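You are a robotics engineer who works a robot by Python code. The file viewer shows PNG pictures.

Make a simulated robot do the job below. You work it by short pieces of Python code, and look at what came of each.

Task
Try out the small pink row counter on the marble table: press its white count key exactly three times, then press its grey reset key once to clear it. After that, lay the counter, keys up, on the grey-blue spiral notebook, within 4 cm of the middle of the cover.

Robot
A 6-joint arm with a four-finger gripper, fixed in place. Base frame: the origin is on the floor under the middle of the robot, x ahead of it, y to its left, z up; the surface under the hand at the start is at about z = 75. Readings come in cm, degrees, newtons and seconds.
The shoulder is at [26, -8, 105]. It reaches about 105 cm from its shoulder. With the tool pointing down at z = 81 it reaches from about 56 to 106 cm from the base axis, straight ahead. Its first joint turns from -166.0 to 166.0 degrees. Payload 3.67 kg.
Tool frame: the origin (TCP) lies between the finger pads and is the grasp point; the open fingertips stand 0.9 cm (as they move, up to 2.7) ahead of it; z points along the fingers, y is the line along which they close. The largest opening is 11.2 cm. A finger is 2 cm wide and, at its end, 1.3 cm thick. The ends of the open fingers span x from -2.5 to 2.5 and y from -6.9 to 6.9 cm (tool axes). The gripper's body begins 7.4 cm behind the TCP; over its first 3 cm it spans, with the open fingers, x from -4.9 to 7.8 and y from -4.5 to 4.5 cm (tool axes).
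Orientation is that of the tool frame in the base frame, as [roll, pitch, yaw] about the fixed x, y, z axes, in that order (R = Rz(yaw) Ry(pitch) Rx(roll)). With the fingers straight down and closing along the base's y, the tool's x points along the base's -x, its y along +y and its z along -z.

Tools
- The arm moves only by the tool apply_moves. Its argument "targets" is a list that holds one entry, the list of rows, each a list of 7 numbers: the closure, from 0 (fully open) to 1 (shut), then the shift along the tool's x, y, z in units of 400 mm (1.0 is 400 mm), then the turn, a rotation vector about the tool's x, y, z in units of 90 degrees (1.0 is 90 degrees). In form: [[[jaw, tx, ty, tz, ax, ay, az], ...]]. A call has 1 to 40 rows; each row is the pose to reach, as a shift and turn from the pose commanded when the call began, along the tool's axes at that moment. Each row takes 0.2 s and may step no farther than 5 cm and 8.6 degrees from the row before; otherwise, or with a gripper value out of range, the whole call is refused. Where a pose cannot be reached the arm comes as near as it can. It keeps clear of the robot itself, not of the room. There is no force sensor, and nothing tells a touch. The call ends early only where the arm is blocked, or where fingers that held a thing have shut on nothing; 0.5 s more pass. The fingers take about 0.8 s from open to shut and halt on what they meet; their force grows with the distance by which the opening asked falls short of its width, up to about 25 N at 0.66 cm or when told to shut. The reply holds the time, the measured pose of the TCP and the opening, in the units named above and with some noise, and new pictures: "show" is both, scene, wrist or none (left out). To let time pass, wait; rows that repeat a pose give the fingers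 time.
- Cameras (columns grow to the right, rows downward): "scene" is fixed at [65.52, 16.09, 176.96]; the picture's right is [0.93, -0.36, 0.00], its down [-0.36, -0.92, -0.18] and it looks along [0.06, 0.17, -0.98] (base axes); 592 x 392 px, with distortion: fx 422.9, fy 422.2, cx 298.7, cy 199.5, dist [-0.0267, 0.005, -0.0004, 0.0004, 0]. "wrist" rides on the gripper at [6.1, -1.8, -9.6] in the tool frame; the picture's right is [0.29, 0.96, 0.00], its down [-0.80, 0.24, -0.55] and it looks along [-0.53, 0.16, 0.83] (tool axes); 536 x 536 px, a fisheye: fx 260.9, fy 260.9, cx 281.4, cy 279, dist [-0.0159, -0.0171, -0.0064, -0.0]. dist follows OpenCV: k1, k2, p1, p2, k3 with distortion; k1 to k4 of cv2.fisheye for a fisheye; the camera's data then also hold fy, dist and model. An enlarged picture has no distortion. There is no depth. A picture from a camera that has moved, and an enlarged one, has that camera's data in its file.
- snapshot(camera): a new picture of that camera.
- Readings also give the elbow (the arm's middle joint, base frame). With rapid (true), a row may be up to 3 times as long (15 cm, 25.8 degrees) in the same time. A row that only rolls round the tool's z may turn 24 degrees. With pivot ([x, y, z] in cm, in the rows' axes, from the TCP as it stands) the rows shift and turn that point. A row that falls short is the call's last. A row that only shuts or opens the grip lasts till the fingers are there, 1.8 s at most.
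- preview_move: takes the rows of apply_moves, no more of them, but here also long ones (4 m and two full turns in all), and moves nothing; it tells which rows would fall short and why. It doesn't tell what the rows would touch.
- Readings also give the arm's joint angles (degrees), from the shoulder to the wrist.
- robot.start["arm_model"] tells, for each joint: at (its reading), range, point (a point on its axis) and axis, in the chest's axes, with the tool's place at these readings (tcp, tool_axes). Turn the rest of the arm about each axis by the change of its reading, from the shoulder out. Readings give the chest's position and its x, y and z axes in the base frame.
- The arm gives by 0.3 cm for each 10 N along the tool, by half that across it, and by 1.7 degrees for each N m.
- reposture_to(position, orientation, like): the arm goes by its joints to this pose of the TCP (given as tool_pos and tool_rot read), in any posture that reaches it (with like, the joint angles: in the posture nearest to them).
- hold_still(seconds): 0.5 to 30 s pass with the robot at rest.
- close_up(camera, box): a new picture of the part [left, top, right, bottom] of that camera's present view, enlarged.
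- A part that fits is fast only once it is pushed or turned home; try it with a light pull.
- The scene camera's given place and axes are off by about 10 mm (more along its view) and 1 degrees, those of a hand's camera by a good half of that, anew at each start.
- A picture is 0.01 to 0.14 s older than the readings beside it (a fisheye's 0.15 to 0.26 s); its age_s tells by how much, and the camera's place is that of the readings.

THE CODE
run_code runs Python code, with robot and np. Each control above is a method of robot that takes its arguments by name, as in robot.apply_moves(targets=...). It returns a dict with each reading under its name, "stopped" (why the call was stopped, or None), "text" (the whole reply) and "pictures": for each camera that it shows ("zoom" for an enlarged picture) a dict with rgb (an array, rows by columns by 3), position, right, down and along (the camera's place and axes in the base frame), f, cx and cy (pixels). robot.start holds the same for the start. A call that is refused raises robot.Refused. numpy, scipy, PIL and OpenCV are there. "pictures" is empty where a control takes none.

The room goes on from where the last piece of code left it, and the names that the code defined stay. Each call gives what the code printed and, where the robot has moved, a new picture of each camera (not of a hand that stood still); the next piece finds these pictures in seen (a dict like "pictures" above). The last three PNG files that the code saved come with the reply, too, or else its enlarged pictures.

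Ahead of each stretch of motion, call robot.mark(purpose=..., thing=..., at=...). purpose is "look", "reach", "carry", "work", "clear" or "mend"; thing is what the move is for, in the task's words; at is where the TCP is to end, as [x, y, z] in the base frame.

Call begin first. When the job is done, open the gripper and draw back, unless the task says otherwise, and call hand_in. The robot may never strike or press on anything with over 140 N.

Request:
begin()

```text
The code runs in /workdir/runs/start0.
time: 0.0
tool_pos: [61.37, -12.03, 98.46]
tool_rot: [-180.0, -0.1, 179.9]
gripper_width: 11.22
joint angles: [-4.6, 3.1, 0.0, 134.0, 0.0, 42.9, 4.6]
elbow: [32.18, -7.67, 146.84]
chest position: [26.08, -0.06, 104.85]
chest axes: [[1.0, -0.0002, -0.0014], [0.0002, 1.0, 0.0004], [0.0014, -0.0004, 1.0]]
at 0 s; pictures: scene, wrist
```

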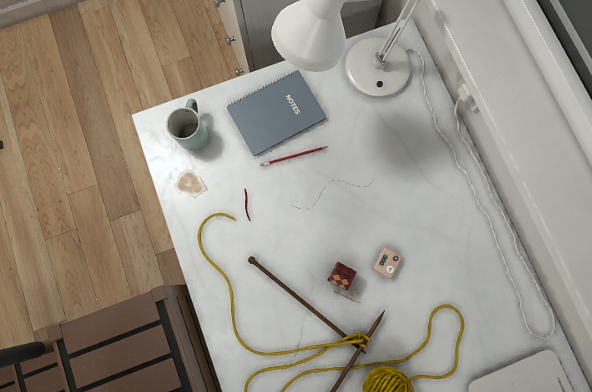

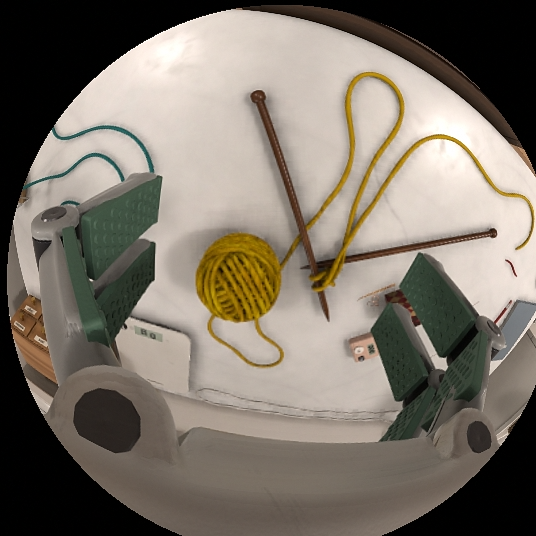

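```python
print(robot.start.keys())
for k,v in robot.start.items():
    if k not in('pictures','text'): print(k,v)
for c,p in robot.start['pictures'].items():
    print(c,{k:v for k,v in p.items() if k!='rgb'})
z1=robot.close_up(camera='scene',box=[355,230,420,295])
z2=robot.close_up(camera='scene',box=[215,55,345,185])
z3=robot.close_up(camera='scene',box=[300,210,460,370])
for z in (z1,z2,z3):
    p=z['pictures']['zoom'];print(p['rgb'].shape,{k:v for k,v in p.items() if k!='rgb'})
```

```text
dict_keys(['stopped', 'text', 'time', 'tool_pos', 'tool_rot', 'gripper_width', 'joint angles', 'elbow', 'chest position', 'chest axes', 'pictures', 'arm_model'])
stopped None
time 0.0
tool_pos [61.37, -12.03, 98.46]
tool_rot [-180.0, -0.1, 179.9]
gripper_width 11.22
joint angles [-4.6, 3.1, 0.0, 134.0, 0.0, 42.9, 4.6]
elbow [32.18, -7.67, 146.84]
chest position [26.08, -0.06, 104.85]
chest axes [[1.0, -0.0002, -0.0014], [0.0002, 1.0, 0.0004], [0.0014, -0.0004, 1.0]]
arm_model {'at': [-4.62, 3.08, 0.0, 134.04, 0.01, 42.86, 4.62], 'range': [[-164.0, 164.0], [-84.0, 118.0], [0.0, 0.0], [2.0, 147.0], [-164.0, 164.0], [-115.0, 115.0], [-172.0, 172.0]], 'point': [[-0.12, -7.96, -14.89], [-0.14, -7.96, 0.11], [0.52, -7.9, 12.82], [6.06, -7.44, 42.25], [17.15, -6.54, 36.17], [35.07, -12.03, 17.46], [35.09, -12.03, 10.46]], 'axis': [[0.0014, -0.0004, -1.0], [-0.0805, 0.9968, -0.0005], [0.0, 0.0, 0.0], [-0.0805, 0.9968, -0.0005], [0.6792, 0.0545, -0.7319], [-0.0804, 0.9968, -0.0004], [0.0016, -0.0002, -1.0]], 'slides': [False, False, False, False, False, False, False], 'tcp': [35.11, -12.03, -6.19], 'tool_axes': [[-1.0, 0.0001, -0.0016], [0.0001, 1.0, -0.0002], [0.0016, -0.0002, -1.0]]}
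scene {'position': array([ 65.52,  16.09, 176.96]), 'right': array([ 0.9314, -0.3639,  0.    ]), 'down': array([-0.3581, -0.9167, -0.1774]), 'along': array([ 0.0646,  0.1652, -0.9841]), 'f': 422.9, 'cx': 298.7, 'cy': 199.5, 'fy': 422.2, 'dist': array([-0.0267,  0.005 , -0.0004,  0.0004,  0.    ]), 'model': 'radial', 'age_s': 0.027}
wrist {'position': array([ 55.2 , -13.86, 108.22]), 'right': array([-2.876e-01,  9.578e-01, -7.000e-04]), 'down': array([0.7979, 0.24  , 0.5529]), 'along': array([ 0.5297,  0.1585, -0.8332]), 'f': 260.9, 'cx': 281.4, 'cy': 279.0, 'fy': 260.9, 'dist': array([-0.0159, -0.0171, -0.0064, -0.    ]), 'model': 'fisheye', 'age_s': 0.219}
(393, 592, 3) {'position': array([ 65.52,  16.09, 176.96]), 'right': array([ 0.9314, -0.3639,  0.    ]), 'down': array([-0.3581, -0.9167, -0.1774]), 'along': array([ 0.0646,  0.1652, -0.9841]), 'f': 2539.0, 'cx': -238.5, 'cy': -183.8, 'age_s': 0.027}
(393, 592, 3) {'position': array([ 65.52,  16.09, 176.96]), 'right': array([ 0.9314, -0.3639,  0.    ]), 'down': array([-0.3581, -0.9167, -0.1774]), 'along': array([ 0.0646,  0.1652, -0.9841]), 'f': 1269.5, 'cx': 352.4, 'cy': 435.9, 'age_s': 0.027}
(393, 592, 3) {'position': array([ 65.52,  16.09, 176.96]), 'right': array([ 0.9314, -0.3639,  0.    ]), 'down': array([-0.3581, -0.9167, -0.1774]), 'along': array([ 0.0646,  0.1652, -0.9841]), 'f': 1026.7, 'cx': 97.1, 'cy': -25.5, 'age_s': 0.027}
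at 0 s; pictures: 002_zoom.png, 003_zoom.png, 004_zoom.png
```

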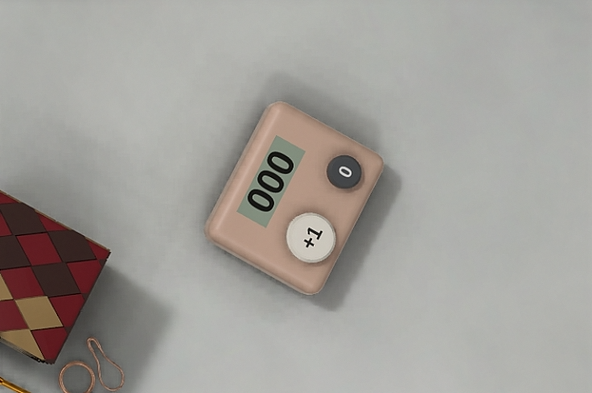

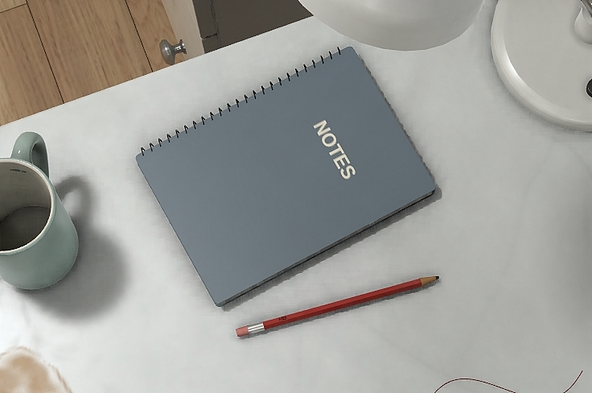

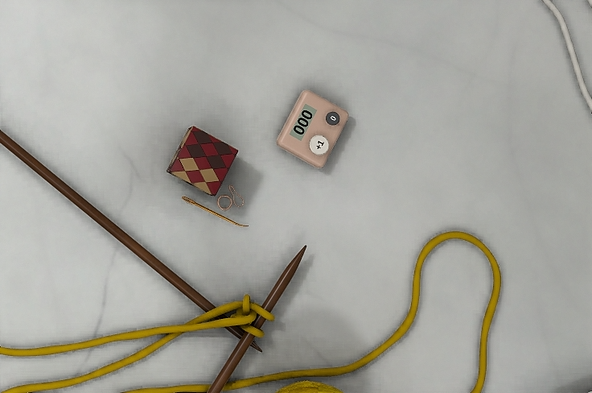

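```python
import cv2
from scipy.spatial.transform import Rotation as Rot
from PIL import Image
def ray(p,u,v):
    m=p.get('model')
    fy=p.get('fy',p['f'])
    K=np.array([[p['f'],0,p['cx']],[0,fy,p['cy']],[0,0,1.]])
    pt=np.array([[[u,v]]],float)
    if m=='fisheye': x,y=cv2.fisheye.undistortPoints(pt,K,np.array(p['dist'],float))[0,0]
    elif m=='radial': x,y=cv2.undistortPoints(pt,K,np.array(p['dist'],float))[0,0]
    else: x,y=(u-p['cx'])/p['f'],(v-p['cy'])/fy
    d=x*p['right']+y*p['down']+p['along']
    return np.array(p['position'],float),d/np.linalg.norm(d)
def onz(p,u,v,z):
    o,d=ray(p,u,v); return o+d*(z-o[2])/d[2]
def tri(rays):
    A=np.zeros((3,3));b=np.zeros(3)
    for o,d in rays:
        M=np.eye(3)-np.outer(d,d);A+=M;b+=M@o
    x=np.linalg.solve(A,b)
    return x,[np.linalg.norm((np.eye(3)-np.outer(d,d))@(x-o)) for o,d in rays]
def proj(p,X):
    r=np.array(X,float)-p['position']; c=np.array([r@p['right'],r@p['down'],r@p['along']])
    fy=p.get('fy',p['f']);m=p.get('model')
    K=np.array([[p['f'],0,p['cx']],[0,fy,p['cy']],[0,0,1.]])
    if m=='fisheye': return cv2.fisheye.projectPoints(c.reshape(1,1,3),np.zeros(3),np.zeros(3),K,np.array(p['dist'],float))[0].ravel()
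    return cv2.projectPoints(c.reshape(1,1,3),np.zeros(3),np.zeros(3),K,np.array(p['dist'],float) if m else np.zeros(5))[0].ravel()
np.set_printoptions(precision=2,suppress=True)
P1=z1['pictures']['zoom'];P2=z2['pictures']['zoom']
for n,uv in dict(white=(311,237),grey=(344,171),c1=(275,98),c2=(387,156),c3=(316,298),c4=(203,237)).items(): print(n,onz(P1,*uv,77))
for uv in [(135,155),(353,45),(437,188),(218,305)]: print(onz(P2,*uv,76))
w1=robot.close_up(camera='wrist',box=[320,305,410,395])
w2=robot.close_up(camera='wrist',box=[200,200,420,420])
s=robot.close_up(camera='scene',box=[230,0,450,150])
for z in (w1,w2,s):
    p=z['pictures']['zoom'];print(p['rgb'].shape,{k:v for k,v in p.items() if k!='rgb'})
```

```text
white [85.92  9.63 77.  ]
grey [88.13 11.49 77.  ]
c1 [86.75 15.08 77.  ]
c2 [89.93 11.42 77.  ]
c3 [85.17  7.42 77.  ]
c4 [82.01 11.16 77.  ]
[63.85 62.07 76.  ]
[84.56 64.68 76.  ]
[86.42 50.11 76.  ]
[65.83 47.27 76.  ]
(536, 536, 3) {'position': array([ 55.2 , -13.86, 108.22]), 'right': array([-0.29,  0.96, -0.  ]), 'down': array([0.8 , 0.24, 0.55]), 'along': array([ 0.53,  0.16, -0.83]), 'f': 1216.9, 'cx': -182.5, 'cy': -117.6, 'age_s': 0.219}
(536, 536, 3) {'position': array([ 55.2 , -13.86, 108.22]), 'right': array([-0.29,  0.96, -0.  ]), 'down': array([0.8 , 0.24, 0.55]), 'along': array([ 0.53,  0.16, -0.83]), 'f': 512.4, 'cx': 186.8, 'cy': 180.3, 'age_s': 0.219}
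(393, 592, 3) {'position': array([ 65.52,  16.09, 176.96]), 'right': array([ 0.93, -0.36,  0.  ]), 'down': array([-0.36, -0.92, -0.18]), 'along': array([ 0.06,  0.17, -0.98]), 'f': 1093.5, 'cx': 188.2, 'cy': 520.7, 'age_s': 0.027}
at 0 s; pictures: 005_zoom.png, 006_zoom.png, 007_zoom.png
```

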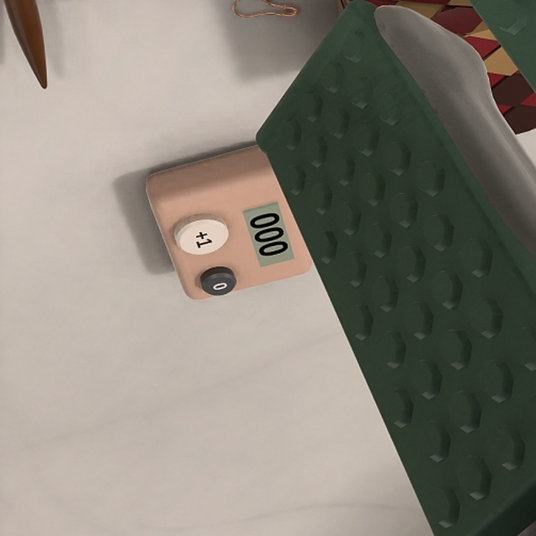

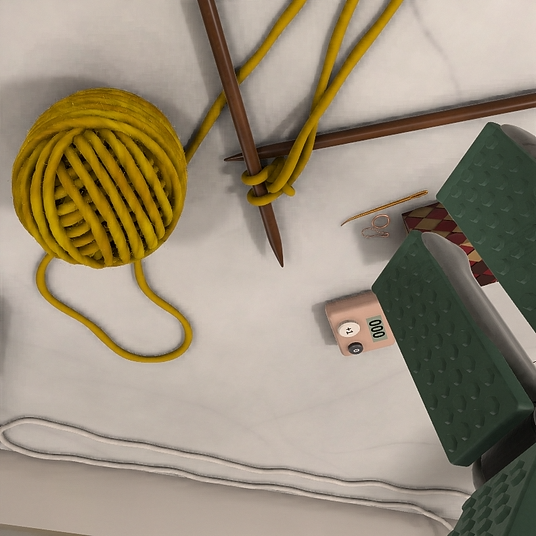

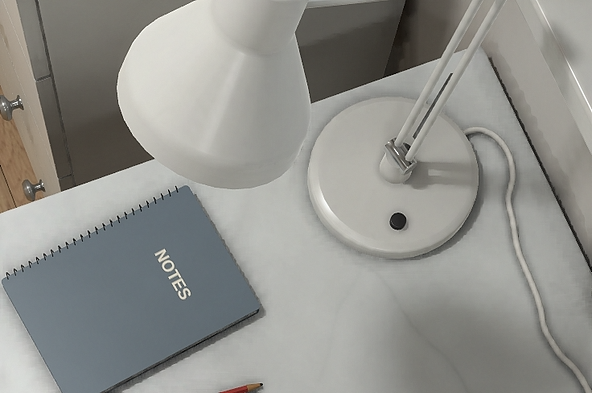

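```python
W1=w1['pictures']['zoom'];W2=w2['pictures']['zoom'];P3=z3['pictures']['zoom'];S1=s['pictures']['zoom']
print(tri([ray(P1,311,237),ray(W1,202,238)]))
print(tri([ray(P1,345,171),ray(W1,219,285)]))
print('needle tip',tri([ray(P3,306,245),ray(W2,282,267)]))
print('darning',tri([ray(P3,249,226),ray(W2,342,224)]))
for z in (95,100,105,110,115,120):
    a=onz(S1,118,90,z);b=onz(S1,310,105,z);c=onz(S1,235,188,z);print(z,a,b,c,np.linalg.norm(a-b))
a=robot.close_up(camera='wrist',box=[20,150,200,350])
b=robot.close_up(camera='wrist',box=[350,230,530,430])
c=robot.close_up(camera='scene',box=[0,0,592,392])
```

```text
(array([85.53,  9.85, 78.09]), [np.float64(0.21768773443285852), np.float64(0.21768773443282785)])
(array([87.76, 11.68, 78.1 ]), [np.float64(0.2169677122849055), np.float64(0.21696771228489117)])
needle tip (array([80.81,  1.72, 77.43]), [np.float64(0.1952195443377199), np.float64(0.19521954433771815)])
darning (array([76.49,  5.2 , 75.96]), [np.float64(0.3781677750485612), np.float64(0.37816777504858035)])
95 [78.6  65.36 95.  ] [92.74 58.4  95.  ] [84.33 53.85 95.  ] 15.77108263296807
100 [ 77.8   62.36 100.  ] [ 91.08  55.81 100.  ] [ 83.18  51.55 100.  ] 14.8089619257348
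105 [ 77.    59.35 105.  ] [ 89.42  53.23 105.  ] [ 82.03  49.24 105.  ] 13.846841218501508
110 [ 76.2   56.35 110.  ] [ 87.76  50.65 110.  ] [ 80.88  46.94 110.  ] 12.884720511268219
115 [ 75.4   53.34 115.  ] [ 86.1   48.07 115.  ] [ 79.74  44.64 115.  ] 11.922599804034919
120 [ 74.61  50.33 120.  ] [ 84.44  45.49 120.  ] [ 78.59  42.33 120.  ] 10.960479096801636
at 0 s; pictures: 008_zoom.png, 009_zoom.png, 010_zoom.png
```

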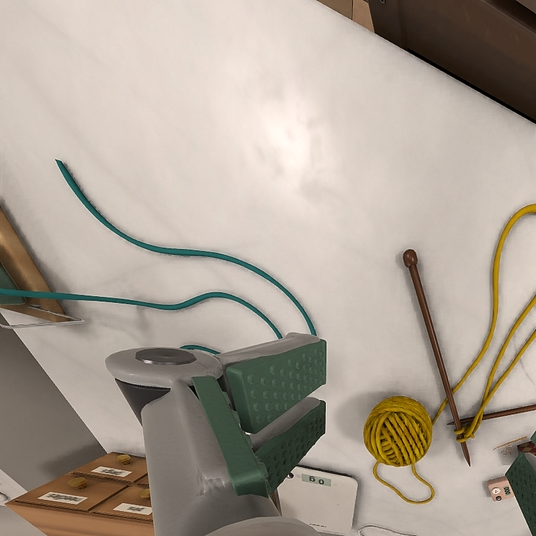

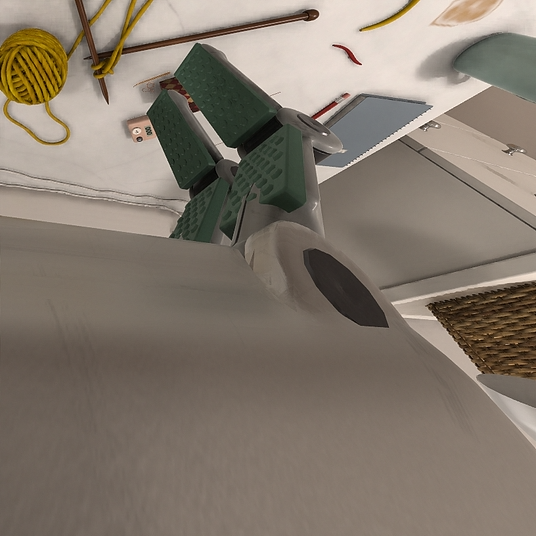

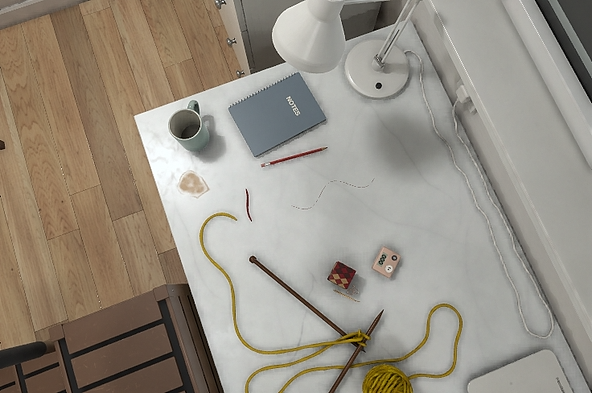

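```python
B=b['pictures']['zoom'];print({k:v for k,v in B.items() if k!='rgb'})
W0=robot.start['pictures']['wrist'];S0=robot.start['pictures']['scene']
o,d=ray(B,478,376)
print(o,d,proj(W0,o+d*60))
for t in range(55,90,3):
    X=o+d*t;print(t,X,proj(S0,X),proj(S1,X))
im=Image.fromarray(W0['rgb']).crop((416,280,536,440)).resize((720,960),Image.LANCZOS);im.save('crop.png')
for uv in [(365,93),(433,105)]: print(onz(B,*uv,76),onz(B,*uv,77))
print(tri([ray(B,365,93),ray(P2,218,305)]),tri([ray(B,433,105),ray(P2,135,155)]))
```

```text
{'position': array([ 55.2 , -13.86, 108.22]), 'right': array([-0.29,  0.96, -0.  ]), 'down': array([0.8 , 0.24, 0.55]), 'along': array([ 0.53,  0.16, -0.83]), 'f': 218.3, 'cx': 67.6, 'cy': 67.6, 'age_s': 0.219}
[ 55.2  -13.86 108.22] [ 0.44  0.9  -0.02] [508.13 449.35]
55 [ 79.22  35.6  107.07] [331.55 139.31] [273.16 364.73]
58 [ 80.53  38.3  107.01] [332.65 122.98] [276.03 322.37]
61 [ 81.84  41.   106.94] [333.73 106.93] [278.85 280.68]
64 [ 83.16  43.7  106.88] [334.79  91.15] [281.63 239.65]
67 [ 84.47  46.39 106.82] [335.83  75.65] [284.37 199.27]
70 [ 85.78  49.09 106.76] [336.85  60.41] [287.06 159.51]
73 [ 87.09  51.79 106.69] [337.85  45.43] [289.71 120.38]
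76 [ 88.4   54.49 106.63] [338.83  30.71] [292.31  81.84]
79 [ 89.71  57.19 106.57] [339.8   16.24] [294.88  43.89]
82 [ 91.02  59.88 106.51] [340.75   2.02] [297.41   6.52]
85 [ 92.33  62.58 106.44] [341.68 -11.96] [299.9  -30.29]
88 [ 93.64  65.28 106.38] [342.59 -25.69] [302.36 -66.55]
[64.86 48.56 76.  ] [64.56 46.62 77.  ]
[63.26 64.67 76.  ] [63.01 62.24 77.  ]
(array([65.24, 47.19, 76.62]), [np.float64(0.5909526255514811), np.float64(0.5909526255514774)]) (array([63.41, 61.61, 77.2 ]), [np.float64(0.46290901479505986), np.float64(0.46290901479506924)])
at 0 s; pictures: crop.png
```

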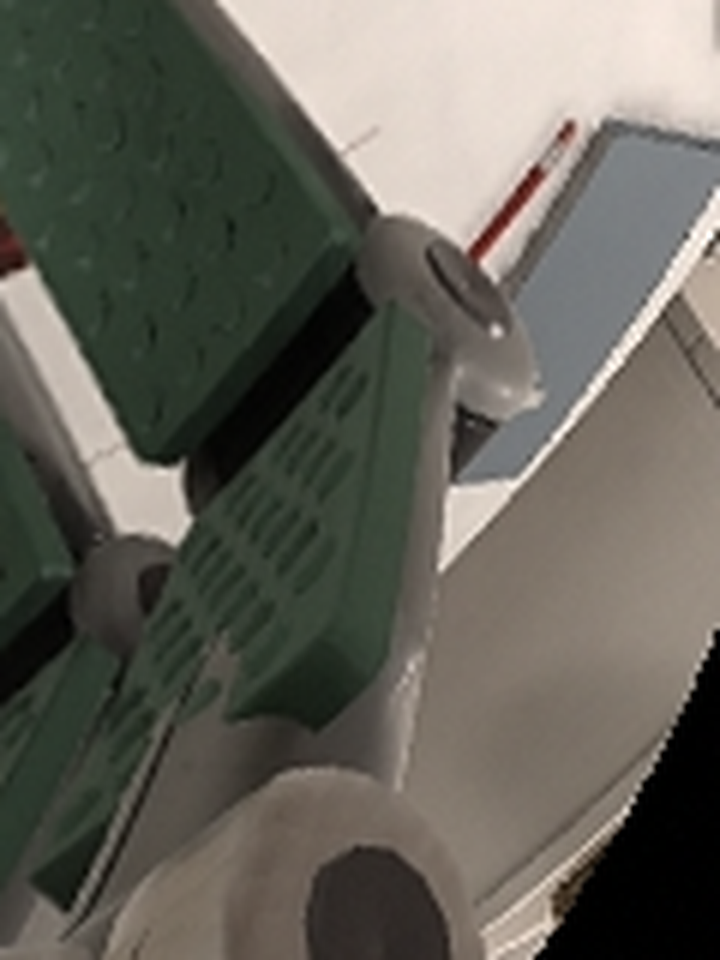

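```python
im=Image.fromarray(W0['rgb']).crop((420,400,536,536)).resize((696,816),Image.LANCZOS);im.save('crop.png')
l=robot.close_up(camera='wrist',box=[455,420,535,500])
L=l['pictures']['zoom'];print({k:v for k,v in L.items() if k!='rgb'})
Image.fromarray(L['rgb']).save('l.png')
```

```text
{'position': array([ 55.2 , -13.86, 108.22]), 'right': array([-0.29,  0.96, -0.  ]), 'down': array([0.8 , 0.24, 0.55]), 'along': array([ 0.53,  0.16, -0.83]), 'f': 387.7, 'cx': -295.7, 'cy': -295.7, 'age_s': 0.219}
at 0 s; pictures: crop.png, l.png
```

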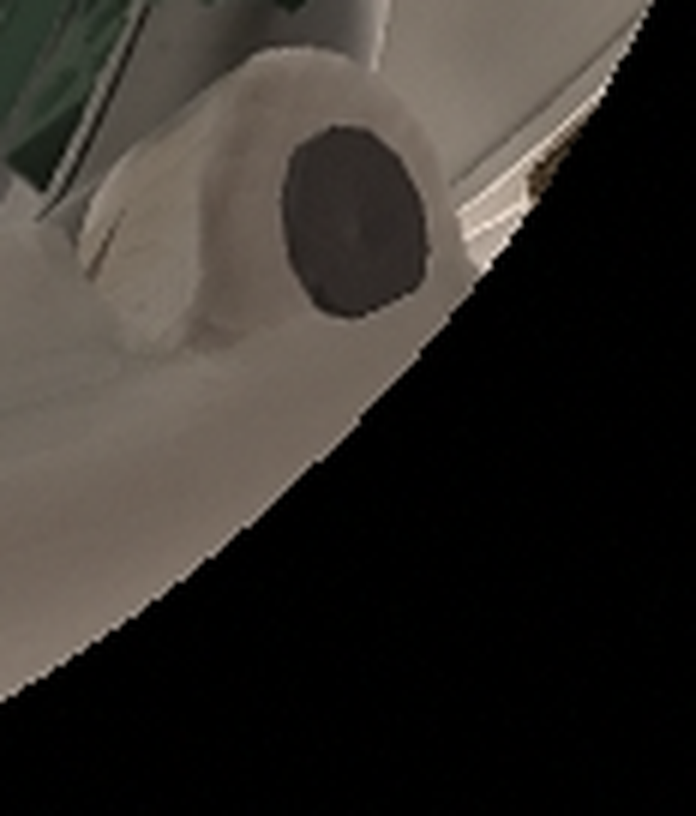

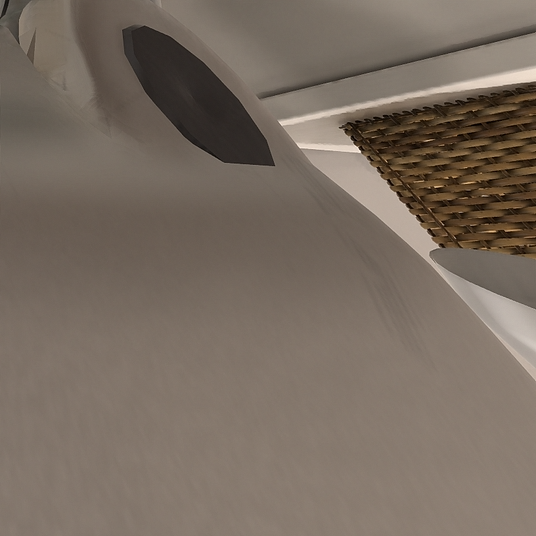

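```python
for uv in [(430,253),(480,250),(535,261),(535,308)]:
    o,d=ray(L,*uv)
    print(uv,d,[ (o+d*(y-o[1])/d[1]) for y in (48,54,60)])
```

```text
(430, 253) [ 0.44  0.9  -0.02] [array([ 85.46,  48.  , 106.82]), array([ 88.39,  54.  , 106.68]), array([ 91.33,  60.  , 106.54])]
(480, 250) [ 0.41  0.91 -0.02] [array([ 82.82,  48.  , 106.77]), array([ 85.5 ,  54.  , 106.63]), array([ 88.18,  60.  , 106.49])]
(535, 261) [ 0.38  0.92 -0.01] [array([ 80.84,  48.  , 107.23]), array([ 83.33,  54.  , 107.14]), array([ 85.81,  60.  , 107.04])]
(535, 308) [0.41 0.91 0.01] [array([ 82.87,  48.  , 108.85]), array([ 85.55,  54.  , 108.91]), array([ 88.23,  60.  , 108.97])]
at 0 s; pictures: none, as the robot has not moved
```

```python
fa=robot.close_up(camera='wrist',box=[70,160,210,300])['pictures']['zoom']
fb=robot.close_up(camera='wrist',box=[350,235,490,375])['pictures']['zoom']
for p in (fa,fb): print({k:v for k,v in p.items() if k!='rgb'})
```

```text
{'position': array([ 55.2 , -13.86, 108.22]), 'right': array([-0.29,  0.96, -0.  ]), 'down': array([0.8 , 0.24, 0.55]), 'along': array([ 0.53,  0.16, -0.83]), 'f': 551.8, 'cx': 691.3, 'cy': 432.4, 'age_s': 0.219}
{'position': array([ 55.2 , -13.86, 108.22]), 'right': array([-0.29,  0.96, -0.  ]), 'down': array([0.8 , 0.24, 0.55]), 'along': array([ 0.53,  0.16, -0.83]), 'f': 603.8, 'cx': -163.6, 'cy': 175.8, 'age_s': 0.219}
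at 0 s; pictures: 012_zoom.png, 013_zoom.png
```

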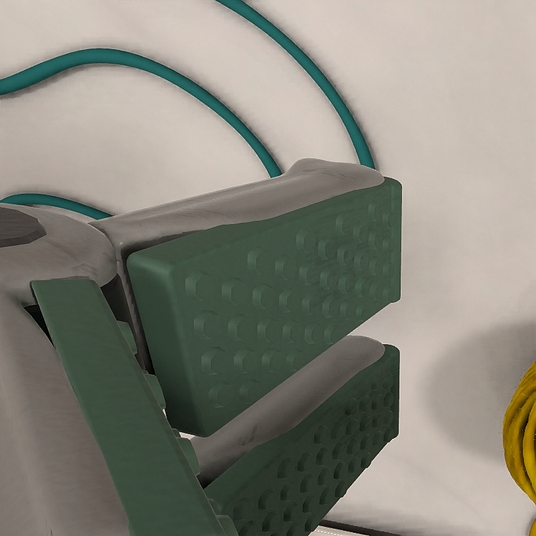

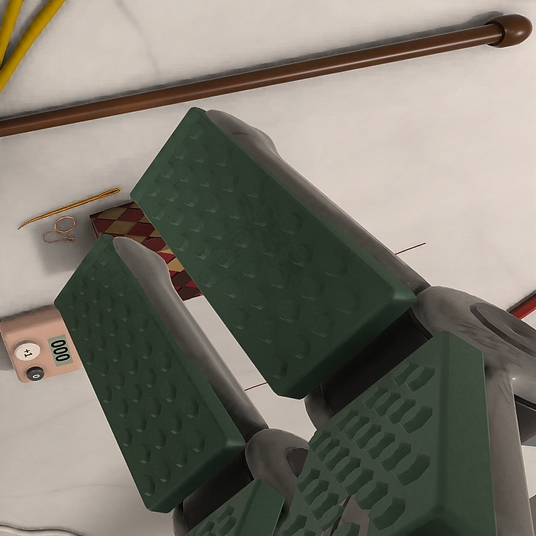

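```python
from scipy.optimize import least_squares
def RR(rpy): return Rot.from_euler('xyz',rpy,degrees=True).as_matrix()
p_s=np.array(robot.start['tool_pos']);R_s=RR(robot.start['tool_rot'])
def toolray(p,u,v,pos,R):
    o,d=ray(p,u,v);return R.T@(o-pos),R.T@d
obs_open=[(fa,(401,181),(2.5,-5.6)),(fa,(401,299),(.5,-5.6)),(fa,(399,347),(-.5,-5.6)),(fa,(398,434),(-2.5,-5.6)),
(fb,(193,106),(2.5,5.6)),(fb,(130,194),(.5,5.6)),(fb,(102,234),(-.5,5.6)),(fb,(53,302),(-2.5,5.6))]
for p,uv,xy in obs_open:
    o,d=toolray(p,*uv,p_s,R_s);print(xy,o+d*(0.9-o[2])/d[2])
print(o)
def Rtool(tilt,yaw):
    t=np.radians(tilt)
    M=np.array([[-np.cos(t),0,-np.sin(t)],[0,1,0],[np.sin(t),0,-np.cos(t)]]).T
    return Rot.from_euler('z',yaw,degrees=True).as_matrix()@M
cmd=dict(p=p_s.copy(),R=R_s.copy(),j=0.)
def rows_of(poses):
    out=[]
    for p,R,j in poses:
        t=cmd['R'].T@(np.array(p)-cmd['p'])/40.
        a=Rot.from_matrix(cmd['R'].T@R).as_rotvec(degrees=True)/90.
        out.append([float(j),*map(float,t),*map(float,a)])
    return out
def go(poses,show='none'):
    r=robot.apply_moves(targets=[rows_of(poses)],**({} if show=='none' else dict(show=show)))
    p,R,j=poses[-1];cmd.update(p=np.array(p,float),R=R.copy(),j=j)
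    print('stopped',r['stopped'],'t',r['time'],'pos',r['tool_pos'],'cmd',cmd['p'],'rot',r['tool_rot'],'w',r['gripper_width'],r['joint angles'])
    return r
Rp=Rtool(25,40)
print(Rot.from_matrix(Rp).as_euler('xyz',degrees=True))
edge=np.array([2.5,0,2.7])
print(Rp@edge)
pv=robot.preview_move(targets=[rows_of([([86.4,10.6,90],Rp,1),([86.4,10.6,81.5],Rp,1),([86,11.8,79.2],Rp,1),([86,11.8,86],Rp,1),([75.5,56.4,84],Rp,1),([75.5,56.4,80],Rp,1)])])
print(pv['text'])
```

```text
(2.5, -5.6) [ 3.04 -6.3   0.9 ]
(0.5, -5.6) [ 0.77 -6.28  0.9 ]
(-0.5, -5.6) [-0.33 -6.31  0.9 ]
(-2.5, -5.6) [-2.63 -6.31  0.9 ]
(2.5, 5.6) [3.   6.43 0.9 ]
(0.5, 5.6) [0.78 6.41 0.9 ]
(-0.5, 5.6) [-0.38  6.41  0.9 ]
(-2.5, 5.6) [-2.63  6.38  0.9 ]
[ 6.18 -1.84 -9.75]
[ 180.   25. -140.]
[-0.86 -0.72 -3.5 ]
every row is in reach
at 0 s; pictures: scene, wrist
```

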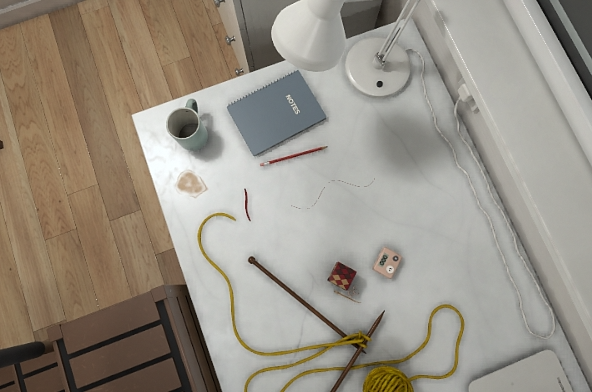

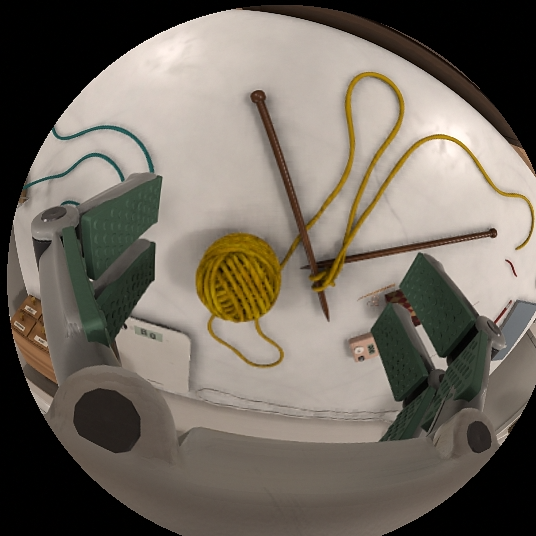

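```python
Cnom=R_s.T@np.array([W0['right'],W0['down'],W0['along']]).T
def res(x):
    C=Rot.from_rotvec(x[3:6],degrees=True).as_matrix()@Cnom;r=[]
    for p,uv,xy in obs_open:
        c=C.T@(np.array([*xy,0.9])-x[:3]);r+=[(p['f']*c[0]/c[2]+p['cx']-uv[0])/2,(p['f']*c[1]/c[2]+p['cy']-uv[1])/2]
    return np.r_[r,x[3:6]/0.6]
f=least_squares(res,[6,-1.8,-9.6,0,0,0]);print(f.x,f.fun)
camp=f.x[:3];camR=Rot.from_rotvec(f.x[3:6],degrees=True).as_matrix()@Cnom
def fix(p,pos,R):
    q=dict(p);q['position']=np.array(pos)+R@camp;M=R@camR;q['right'],q['down'],q['along']=M.T;return q
W1f=fix(W1,p_s,R_s)
kw,e=tri([ray(P1,311,237),ray(W1f,202,238)]);print(kw,e)
def ease(n):
    s=np.arange(1,n+1)/n;return s*s*(3-2*s)
def line(p1,R1,j1,n,p0=None,R0=None,j0=None):
    p0=cmd['p'] if p0 is None else np.array(p0);R0=cmd['R'] if R0 is None else R0;j0=cmd['j'] if j0 is None else j0
    rv=Rot.from_matrix(R0.T@R1).as_rotvec()
    return [(p0+(np.array(p1)-p0)*s,R0@Rot.from_rotvec(rv*s).as_matrix(),j0+(j1-j0)*min(1,s*1.4)) for s in ease(n)]
tgt=kw-Rp@edge+[0,0,8]
robot.mark(purpose='reach',thing='white count key of the pink row counter',at=list(map(float,kw-Rp@edge+[0,0,1.5])))
r1=go(line(tgt,Rp,1.,14))
```

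```text
[ 5.29 -1.69 -8.47 -0.03 -0.14 -0.13] [ 0.18 -0.22 -0.49 -0.26  0.23  0.63  0.25 -0.14 -0.01 -0.48 -0.29  0.46
 -0.07 -0.05  0.23  0.17 -0.05 -0.24 -0.22]
[85.76  9.72 77.45] [np.float64(0.08360797468848113), np.float64(0.08360797468848247)]
stopped None t 4.0 pos [86.54, 10.51, 89.11] cmd [86.62 10.44 88.96] rot [-179.9, 24.9, -139.9] w 0.0 [-19.6, 34.5, 0.0, 102.9, 24.2, 20.7, -41.4]
at 4 s; pictures: scene, wrist
```

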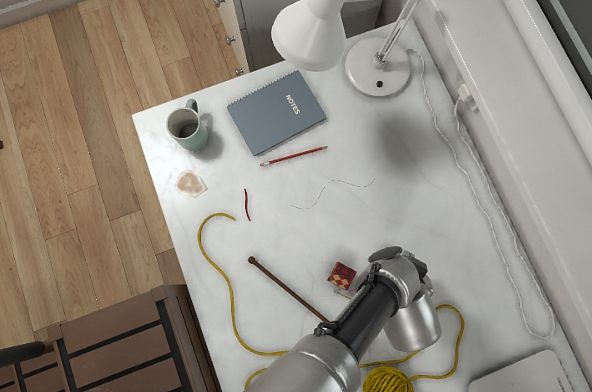

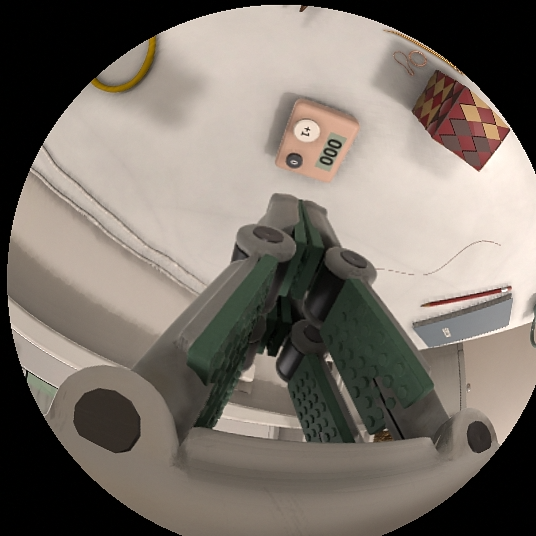

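```python
p1=np.array(r1['tool_pos']);R1=RR(r1['tool_rot'])
zz=robot.close_up(camera='wrist',box=[260,85,375,200]);print(zz.keys());A1=zz['pictures']['zoom']
A2=robot.close_up(camera='wrist',box=[250,170,350,270])['pictures']['zoom']
A3=robot.close_up(camera='wrist',box=[400,260,525,385])['pictures']['zoom']
for p in (A1,A2,A3): print({k:v for k,v in p.items() if k!='rgb'})
print(R1.T@(A1['position']-p1), R1.T@np.array([A1['right'],A1['down'],A1['along']]).T-Cnom)
```

```text
dict_keys(['stopped', 'text', '2.93 times; it has an f, cx and cy of its own', 'pictures'])
{'position': array([80.19,  3.03, 95.35]), 'right': array([-0.81,  0.57, -0.12]), 'down': array([0.22, 0.5 , 0.84]), 'along': array([ 0.54,  0.66, -0.53]), 'f': 765.6, 'cx': 120.4, 'cy': 776.0, 'age_s': 0.219}
{'position': array([80.19,  3.03, 95.35]), 'right': array([-0.81,  0.57, -0.12]), 'down': array([0.22, 0.5 , 0.84]), 'along': array([ 0.54,  0.66, -0.53]), 'f': 1265.2, 'cx': 167.1, 'cy': 579.7, 'age_s': 0.219}
{'position': array([80.19,  3.03, 95.35]), 'right': array([-0.81,  0.57, -0.12]), 'down': array([0.22, 0.5 , 0.84]), 'along': array([ 0.54,  0.66, -0.53]), 'f': 448.8, 'cx': -221.0, 'cy': 128.6, 'age_s': 0.219}
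[ 6.15 -1.65 -9.73] [[-0. -0.  0.]
 [ 0. -0. -0.]
 [-0.  0.  0.]]
at 4 s; pictures: 018_zoom.png, 019_zoom.png, 020_zoom.png
```

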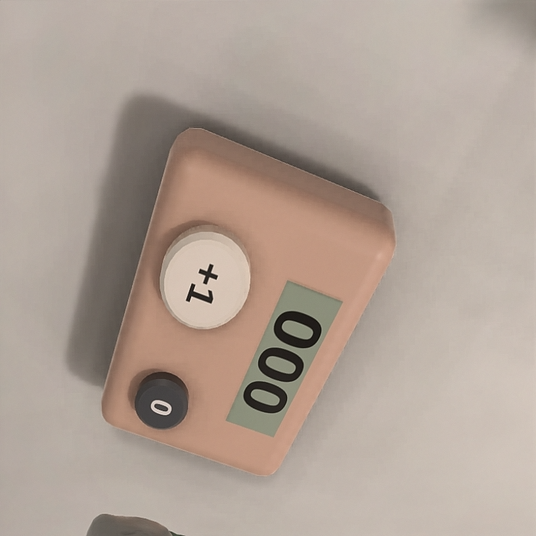

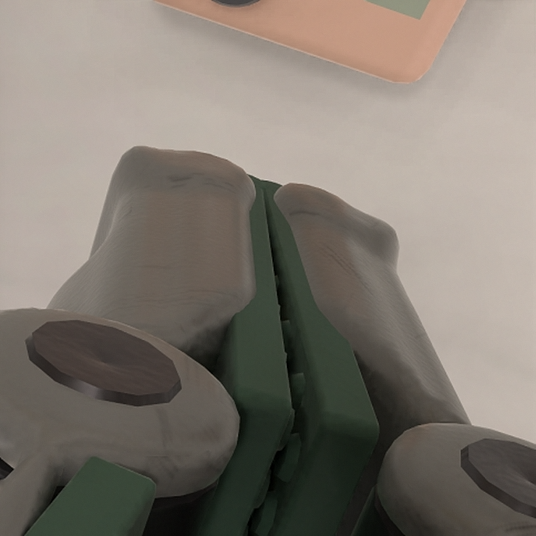

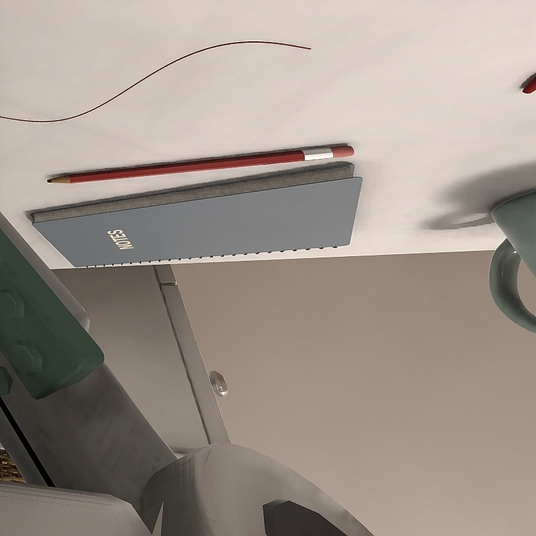

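```python
camp_nom=np.array([6.16,-1.76,-9.72])
def toolpose(p):
    M=np.array([p['right'],p['down'],p['along']]).T;R=M@Cnom.T
    return np.array(p['position'])-R@camp_nom,R
def fx(p): return fix(p,*toolpose(p))
def tray(p,u,v):
    return ray(fix(p,np.zeros(3),np.eye(3)),u,v)
print(toolpose(A1)[0],toolpose(W0)[0])
for n,a,b_,c_ in [('white',(205,284),(202,238),(311,237)),('grey',(161,406),(219,285),(345,171)),
  ('d1',(288,281),(243,208),(238,211)),('d2',(342,301),(278,202),(267,227)),('d3',(275,437),(294,259),(306,151)),('d4',(227,421),(260,266),(278,136))]:
    print(n,tri([ray(fx(A1),*a),ray(fx(W1),*b_)]),tri([ray(fx(A1),*a),ray(P1,*c_)]),tri([ray(fx(A1),*a),ray(fx(W1),*b_),ray(P1,*c_)])[0])
for uv in [(265,180),(135,147),(250,176),(290,184),(395,232)]:
    o,d=tray(A2,*uv);print(uv,'z2.7',o+d*(2.7-o[2])/d[2],'x2.5',o+d*(2.5-o[0])/d[0])
for a,c_ in [((362,177),(218,305)),((351,245),(135,155)),((31,222),(437,188))]:
    print('nb',tri([ray(fx(A3),*a),ray(P2,*c_)]))
print('pencil tip',tri([ray(fx(A3),47,181),ray(P2,440,277)]))
print('thread',tri([ray(fx(A3),311,49),ray(fx(fb),425,243)]),tri([ray(fx(A3),311,49),ray(S0,291,206)]))
print('darning',tri([ray(P3,249,226),ray(fx(W2),342,224)]))
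```

```text
[86.48 10.59 89.12] [ 61.35 -12.11  98.49]
white (array([86.2 , 10.31, 76.9 ]), [np.float64(0.16286266292328885), np.float64(0.16286266292329957)]) (array([85.56,  9.75, 78.83]), [np.float64(0.01658579349339398), np.float64(0.01658579349340568)]) [85.83  9.87 77.53]
grey (array([88.48, 12.18, 76.87]), [np.float64(0.1571642217993249), np.float64(0.15716422179933084)]) (array([87.8 , 11.56, 78.47]), [np.float64(0.04091696189571553), np.float64(0.04091696189572027)]) [88.02 11.67 77.55]
d1 (array([84.76, 11.37, 76.43]), [np.float64(0.14793988252336607), np.float64(0.1479398825233648)]) (array([84.26, 11.53, 76.33]), [np.float64(0.45643140199407456), np.float64(0.4564314019940912)]) [84.35 11.34 76.58]
d2 (array([83.9 , 12.24, 76.67]), [np.float64(0.13927998399803165), np.float64(0.1392799839980265)]) (array([83.59, 10.76, 80.18]), [np.float64(0.2770157299484978), np.float64(0.27701572994847146)]) [83.71 11.27 77.81]
d3 (array([86.47, 14.35, 76.74]), [np.float64(0.18480197082077565), np.float64(0.1848019708207567)]) (array([86.06, 12.89, 79.53]), [np.float64(0.44965970948682865), np.float64(0.44965970948682066)]) [86.2  13.33 77.84]
d4 (array([87.38, 13.47, 76.55]), [np.float64(0.1850646117528574), np.float64(0.18506461175285188)]) (array([86.76, 13.57, 76.82]), [np.float64(0.45280907980567436), np.float64(0.45280907980568635)]) [86.91 13.41 76.77]
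(265, 180) z2.7 [2.42 0.07 2.7 ] x2.5 [2.5  0.02 2.39]
(135, 147) z2.7 [ 2.36 -1.1   2.7 ] x2.5 [ 2.5  -1.13  2.16]
(250, 176) z2.7 [ 2.41 -0.07  2.7 ] x2.5 [ 2.5  -0.12  2.37]
(290, 184) z2.7 [2.45 0.29 2.7 ] x2.5 [2.5  0.26 2.51]
(395, 232) z2.7 [2.32 1.34 2.7 ] x2.5 [2.5  1.16 2.03]
nb (array([65.99, 47.15, 76.63]), [np.float64(0.17828554728804283), np.float64(0.17828554728804644)])
nb (array([63.9 , 61.84, 76.56]), [np.float64(0.046386920195697096), np.float64(0.0463869201956889)])
nb (array([86.36, 49.95, 76.47]), [np.float64(0.0297264426575748), np.float64(0.029726442657583865)])
pencil tip (array([83.82, 42.87, 75.89]), [np.float64(0.05126756578771916), np.float64(0.05126756578768122)])
thread (array([70.1 , 32.9 , 75.08]), [np.float64(0.19464278452038059), np.float64(0.19464278452036665)]) (array([70.07, 32.4 , 75.55]), [np.float64(0.247111251855058), np.float64(0.2471112518550501)])
darning (array([76.72,  5.01, 75.5 ]), [np.float64(0.15773444484356453), np.float64(0.1577344448435641)])
at 4 s; pictures: none, as the robot has not moved
```

```python
OBS={'white':[(A1,(205,284)),(W1,(202,238)),(P1,(311,237))],
'grey':[(A1,(161,406)),(W1,(219,285)),(P1,(345,171))],
'd1':[(A1,(288,281)),(W1,(243,208)),(P1,(267,227))],
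'd2':[(A1,(342,301)),(W1,(278,202)),(P1,(238,211))],
'd3':[(A1,(275,437)),(W1,(294,259)),(P1,(278,136))],
'd4':[(A1,(227,421)),(W1,(260,266)),(P1,(306,151))],
'n1':[(A3,(362,177)),(P2,(218,305))],'n2':[(A3,(351,245)),(P2,(135,155)),(B,(433,105))],'n3':[(A3,(31,222)),(P2,(437,188))],
'pen':[(A3,(47,181)),(P2,(440,277))],
'thr':[(A3,(311,49)),(fb,(425,243)),(S0,(291,206))],
'darn':[(P3,(249,226)),(W2,(342,224))],
'ndl':[(P3,(306,245)),(W2,(282,267))]}
def BA(OBS,verbose=True):
    names=list(OBS)
    def isw(p): return p['position'][2]<150
    X0=[tri([ray(fx(p) if isw(p) else p,*uv) for p,uv in OBS[n]])[0] for n in names]
    keys=sorted({tuple(p['position']) for n in names for p,uv in OBS[n] if isw(p)})
    nk=len(keys)
    def cam(p,x):
        q=dict(p)
        if isw(p):
            pos,R=toolpose(p);i=keys.index(tuple(p['position']));e=x[12+6*i:18+6*i]
            pos=pos+e[:3];R=Rot.from_rotvec(e[3:],degrees=True).as_matrix()@R
            q['position']=pos+R@x[:3];M=R@Rot.from_rotvec(x[3:6],degrees=True).as_matrix()@Cnom
        else:
            q['position']=p['position']+x[6:9];M=Rot.from_rotvec(x[9:12],degrees=True).as_matrix()@np.array([p['right'],p['down'],p['along']]).T
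        q['right'],q['down'],q['along']=M.T;return q
    def F(x):
        r=list(res(x[:6]))+list(x[6:9]/[1,1,2])+list(x[9:12]/1)+list(x[12:12+6*nk]/np.tile([.06,.06,.06,.08,.08,.08],nk))
        X=x[12+6*nk:].reshape(-1,3)
        for n,Xi in zip(names,X):
            for p,uv in OBS[n]: r+=list((proj(cam(p,x),Xi)-uv)/1.2)
        return np.array(r)
    g=least_squares(F,np.r_[f.x,np.zeros(6+6*nk),np.ravel(X0)])
    sd=np.sqrt(np.diag(np.linalg.inv(g.jac.T@g.jac)))
    X=g.x[12+6*nk:].reshape(-1,3);S=sd[12+6*nk:].reshape(-1,3)
    if verbose:
        print('cost',g.cost,'hand',g.x[:6],'scene',g.x[6:12]);print(g.x[12:12+6*nk].reshape(-1,6))
        for n,a,b in zip(names,X,S): print(n,a,b)
    return dict(zip(names,X)),(lambda p:cam(p,g.x)),g.x
X,camf,xx=BA(OBS)
```

```text
cost 8.199471851132063 hand [ 5.27 -1.8  -8.46 -0.46 -0.04 -0.37] scene [-0.21  0.3   0.15  0.15 -0.12  0.47]
[[ 0.    0.01  0.02  0.04 -0.01  0.03]
 [-0.   -0.01 -0.02 -0.02 -0.01 -0.03]]
white [86.02 10.36 77.13] [0.09 0.1  0.23]
grey [88.26 12.22 77.11] [0.11 0.11 0.24]
d1 [84.6  11.37 76.71] [0.09 0.1  0.22]
d2 [83.77 12.29 76.84] [0.08 0.1  0.21]
d3 [86.33 14.42 76.91] [0.1  0.12 0.22]
d4 [87.18 13.5  76.8 ] [0.1  0.12 0.23]
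n1 [65.62 47.79 76.49] [0.17 0.36 0.27]
n2 [63.4  62.47 76.53] [0.19 0.48 0.33]
n3 [86.19 50.91 76.16] [0.17 0.39 0.32]
pen [83.68 43.77 75.52] [0.15 0.33 0.29]
thr [69.87 33.04 75.25] [0.11 0.19 0.21]
darn [76.9   5.61 75.09] [0.14 0.13 0.27]
ndl [81.25  2.12 76.58] [0.15 0.12 0.27]
at 4 s; pictures: none, as the robot has not moved
```

```python
camp=xx[:3];camR=Rot.from_rotvec(xx[3:6],degrees=True).as_matrix()@Cnom
o,d=tray(A2,265,180);print(o+d*(2.7-o[2])/d[2])
edge=np.array([2.35,0,2.7])
bias=np.array([-0.1,0.1,0.15])  # measured minus commanded
tgt=X['white']-Rp@edge+[0,0,1.5]-bias
r2=go(line(tgt,Rp,1.,6))
B1=robot.close_up(camera='wrist',box=[240,125,400,285])['pictures']['zoom']
print({k:v for k,v in B1.items() if k!='rgb'},toolpose(B1)[0])
for n in ['white','grey','d1','d2','d3','d4']: print(n,proj(fx(B1),X[n]))
Image.fromarray(B1['rgb']).save('b1.png')
```

```text
[2.42 0.05 2.7 ]
stopped None t 5.4 pos [86.65, 10.94, 82.16] cmd [86.88 10.9  81.92] rot [-179.9, 24.9, -139.9] w 0.0 [-19.5, 42.1, 0.0, 101.2, 33.0, 15.4, -50.8]
{'position': array([80.58,  3.37, 88.34]), 'right': array([-0.81,  0.57, -0.12]), 'down': array([0.22, 0.5 , 0.84]), 'along': array([ 0.54,  0.66, -0.53]), 'f': 692.8, 'cx': 131.9, 'cy': 518.7, 'age_s': 0.206} [86.88 10.92 82.1 ]
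white [195.66 244.57]
grey [146.55 358.36]
d1 [296.7  238.71]
d2 [362.49 262.98]
d3 [278.01 387.84]
d4 [222.85 369.87]
at 5 s; pictures: scene, wrist, b1.png
```

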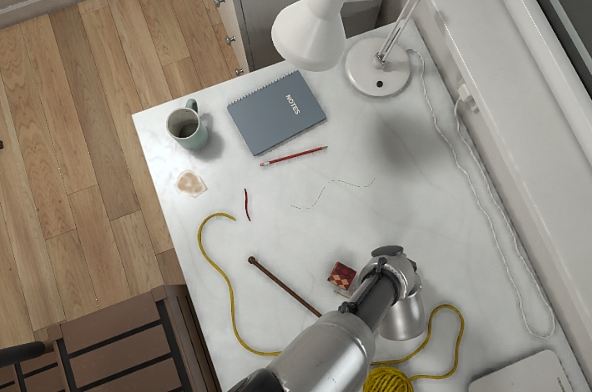

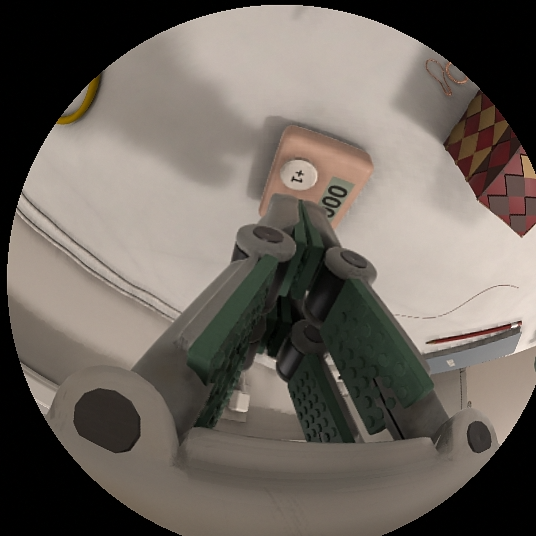

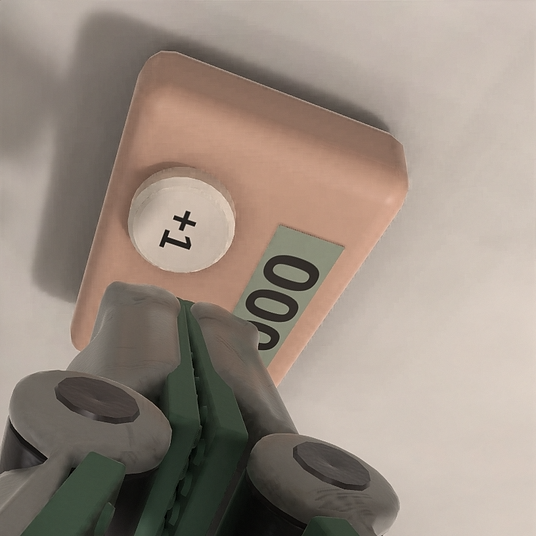

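```python
def rect(p,cen,half=0.45,n=900):
    # picture on a level plane at unit depth under the camera
    q=fix(p,np.zeros(3),Rp)
    g=np.linspace(-half,half,n);gx,gy=np.meshgrid(g+cen[0],-g+cen[1])
    D=np.stack([gx,gy,-np.ones_like(gx)],-1)
    c=D@np.array([q['right'],q['down'],q['along']]).T
    return cv2.remap(p['rgb'],(p['f']*c[...,0]/c[...,2]+p['cx']).astype('f4'),(p['f']*c[...,1]/c[...,2]+p['cy']).astype('f4'),cv2.INTER_CUBIC)
def unit(p,u,v):
    o,d=ray(fix(p,np.zeros(3),Rp),u,v);return d[:2]/-d[2]
ca=unit(A1,205,284);cb=unit(B1,181,227)
ha=.45*11/18;Ia=rect(A1,ca,ha);Ib=rect(B1,cb,.45)
Image.fromarray(np.hstack([Ia,Ib])).save('rect.png')
ga=cv2.cvtColor(Ia,cv2.COLOR_RGB2GRAY).astype('f4');gb=cv2.cvtColor(Ib,cv2.COLOR_RGB2GRAY).astype('f4')
from scipy.ndimage import map_coordinates,gaussian_filter
ga=gaussian_filter(ga,1.5);gb=gaussian_filter(gb,2)
def fit(mask):
    yy,xx_=np.nonzero(mask);v=gb[yy,xx_]
    def F(x): return x[4]*map_coordinates(ga,[449.5+x[0]*(yy-449.5)+x[3]*(xx_-449.5)+x[2],449.5+x[0]*(xx_-449.5)-x[3]*(yy-449.5)+x[1]],order=1)+x[5]-v
    return least_squares(F,[1,0,0,0,1,0],x_scale=[.01,1,1,.01,.1,10],diff_step=None).x
Y,Xg=np.mgrid[:900,:900]
x=fit((Y-449.5)**2+(Xg-449.5)**2<75**2);print(x)
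ratio=18/11/x[0];print('key depth',7.0/(ratio-1))
print('cam over tcp',Rp@camp,'cam over edge',Rp@(camp-edge))
```

```text
[ 1.02 -2.81  5.66  0.    0.88  7.63]
key depth 11.53101745173655
cam over tcp [-5.24 -6.75  5.44] cam over edge [-4.48 -6.11  8.88]
at 5 s; pictures: rect.png
```

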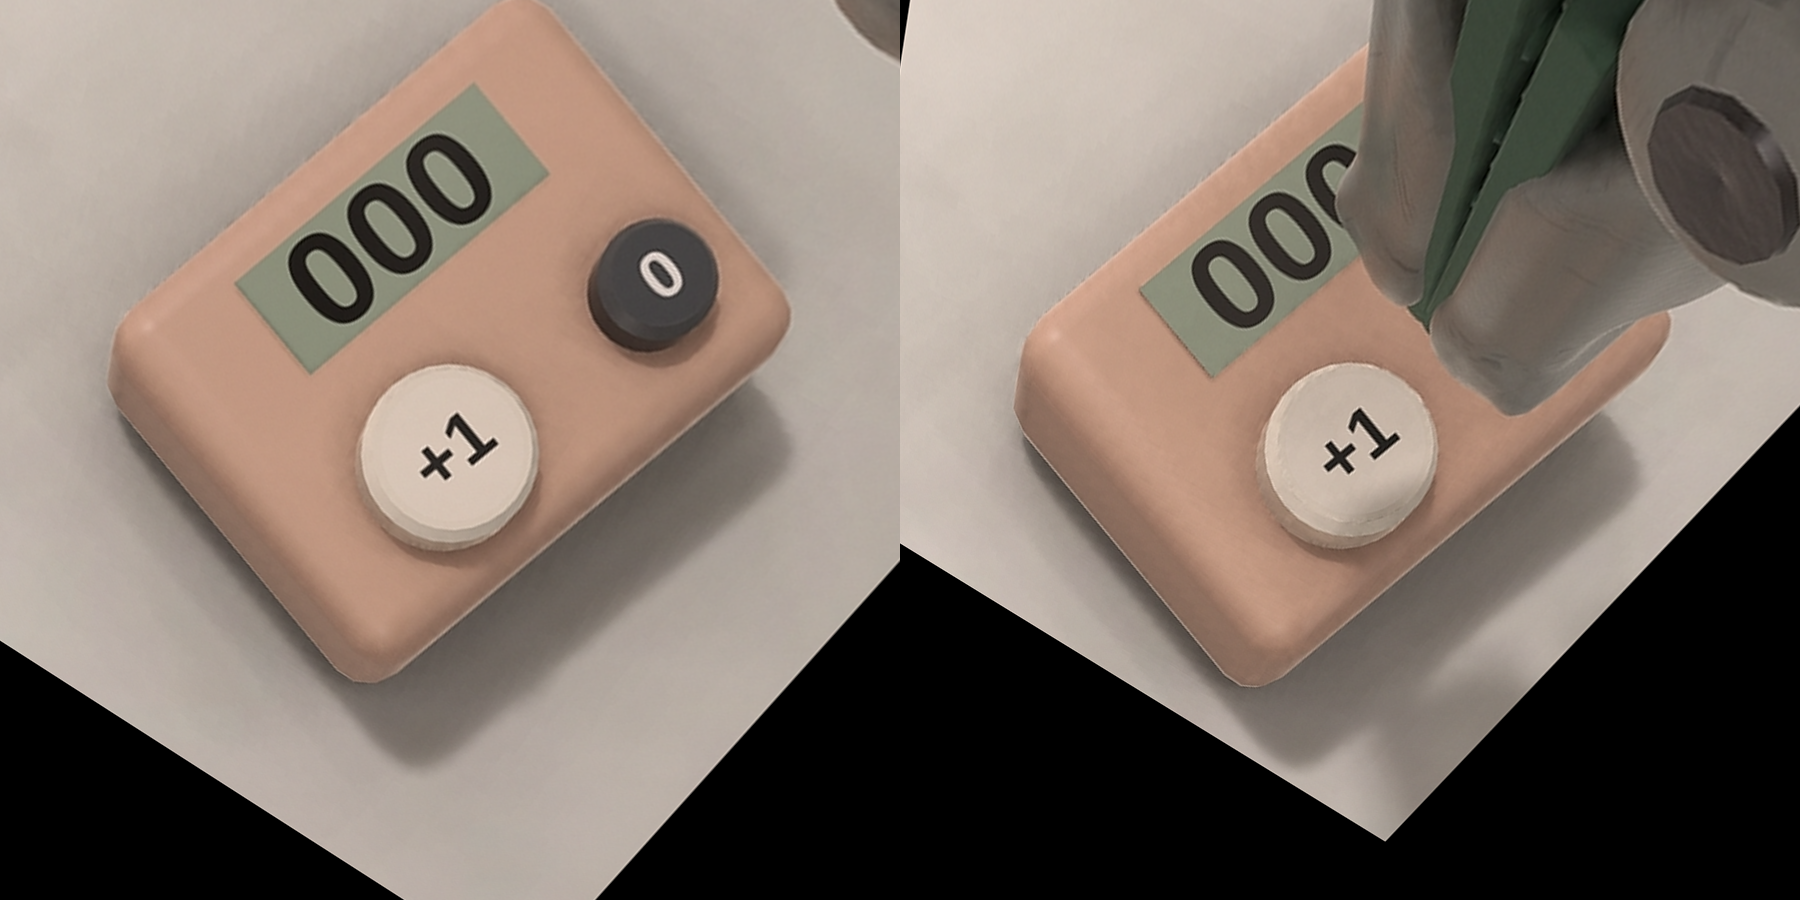

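```python
zz=robot.close_up(camera='wrist',box=[240,125,400,285]);print(zz['text']);B2=zz['pictures']['zoom']
print({k:v for k,v in B2.items() if k!='rgb'},toolpose(B2)[0],toolpose(seen['wrist'])[0])
Image.fromarray(np.hstack([B1['rgb'],B2['rgb']])).save('b1.png')
```

```text
2.66 times; it has an f, cx and cy of its own
{'position': array([80.58,  3.37, 88.34]), 'right': array([-0.81,  0.57, -0.12]), 'down': array([0.22, 0.5 , 0.84]), 'along': array([ 0.54,  0.66, -0.53]), 'f': 692.8, 'cx': 131.9, 'cy': 518.7, 'age_s': 0.206} [86.88 10.92 82.1 ] [86.88 10.92 82.1 ]
at 5 s; pictures: b1.png
```

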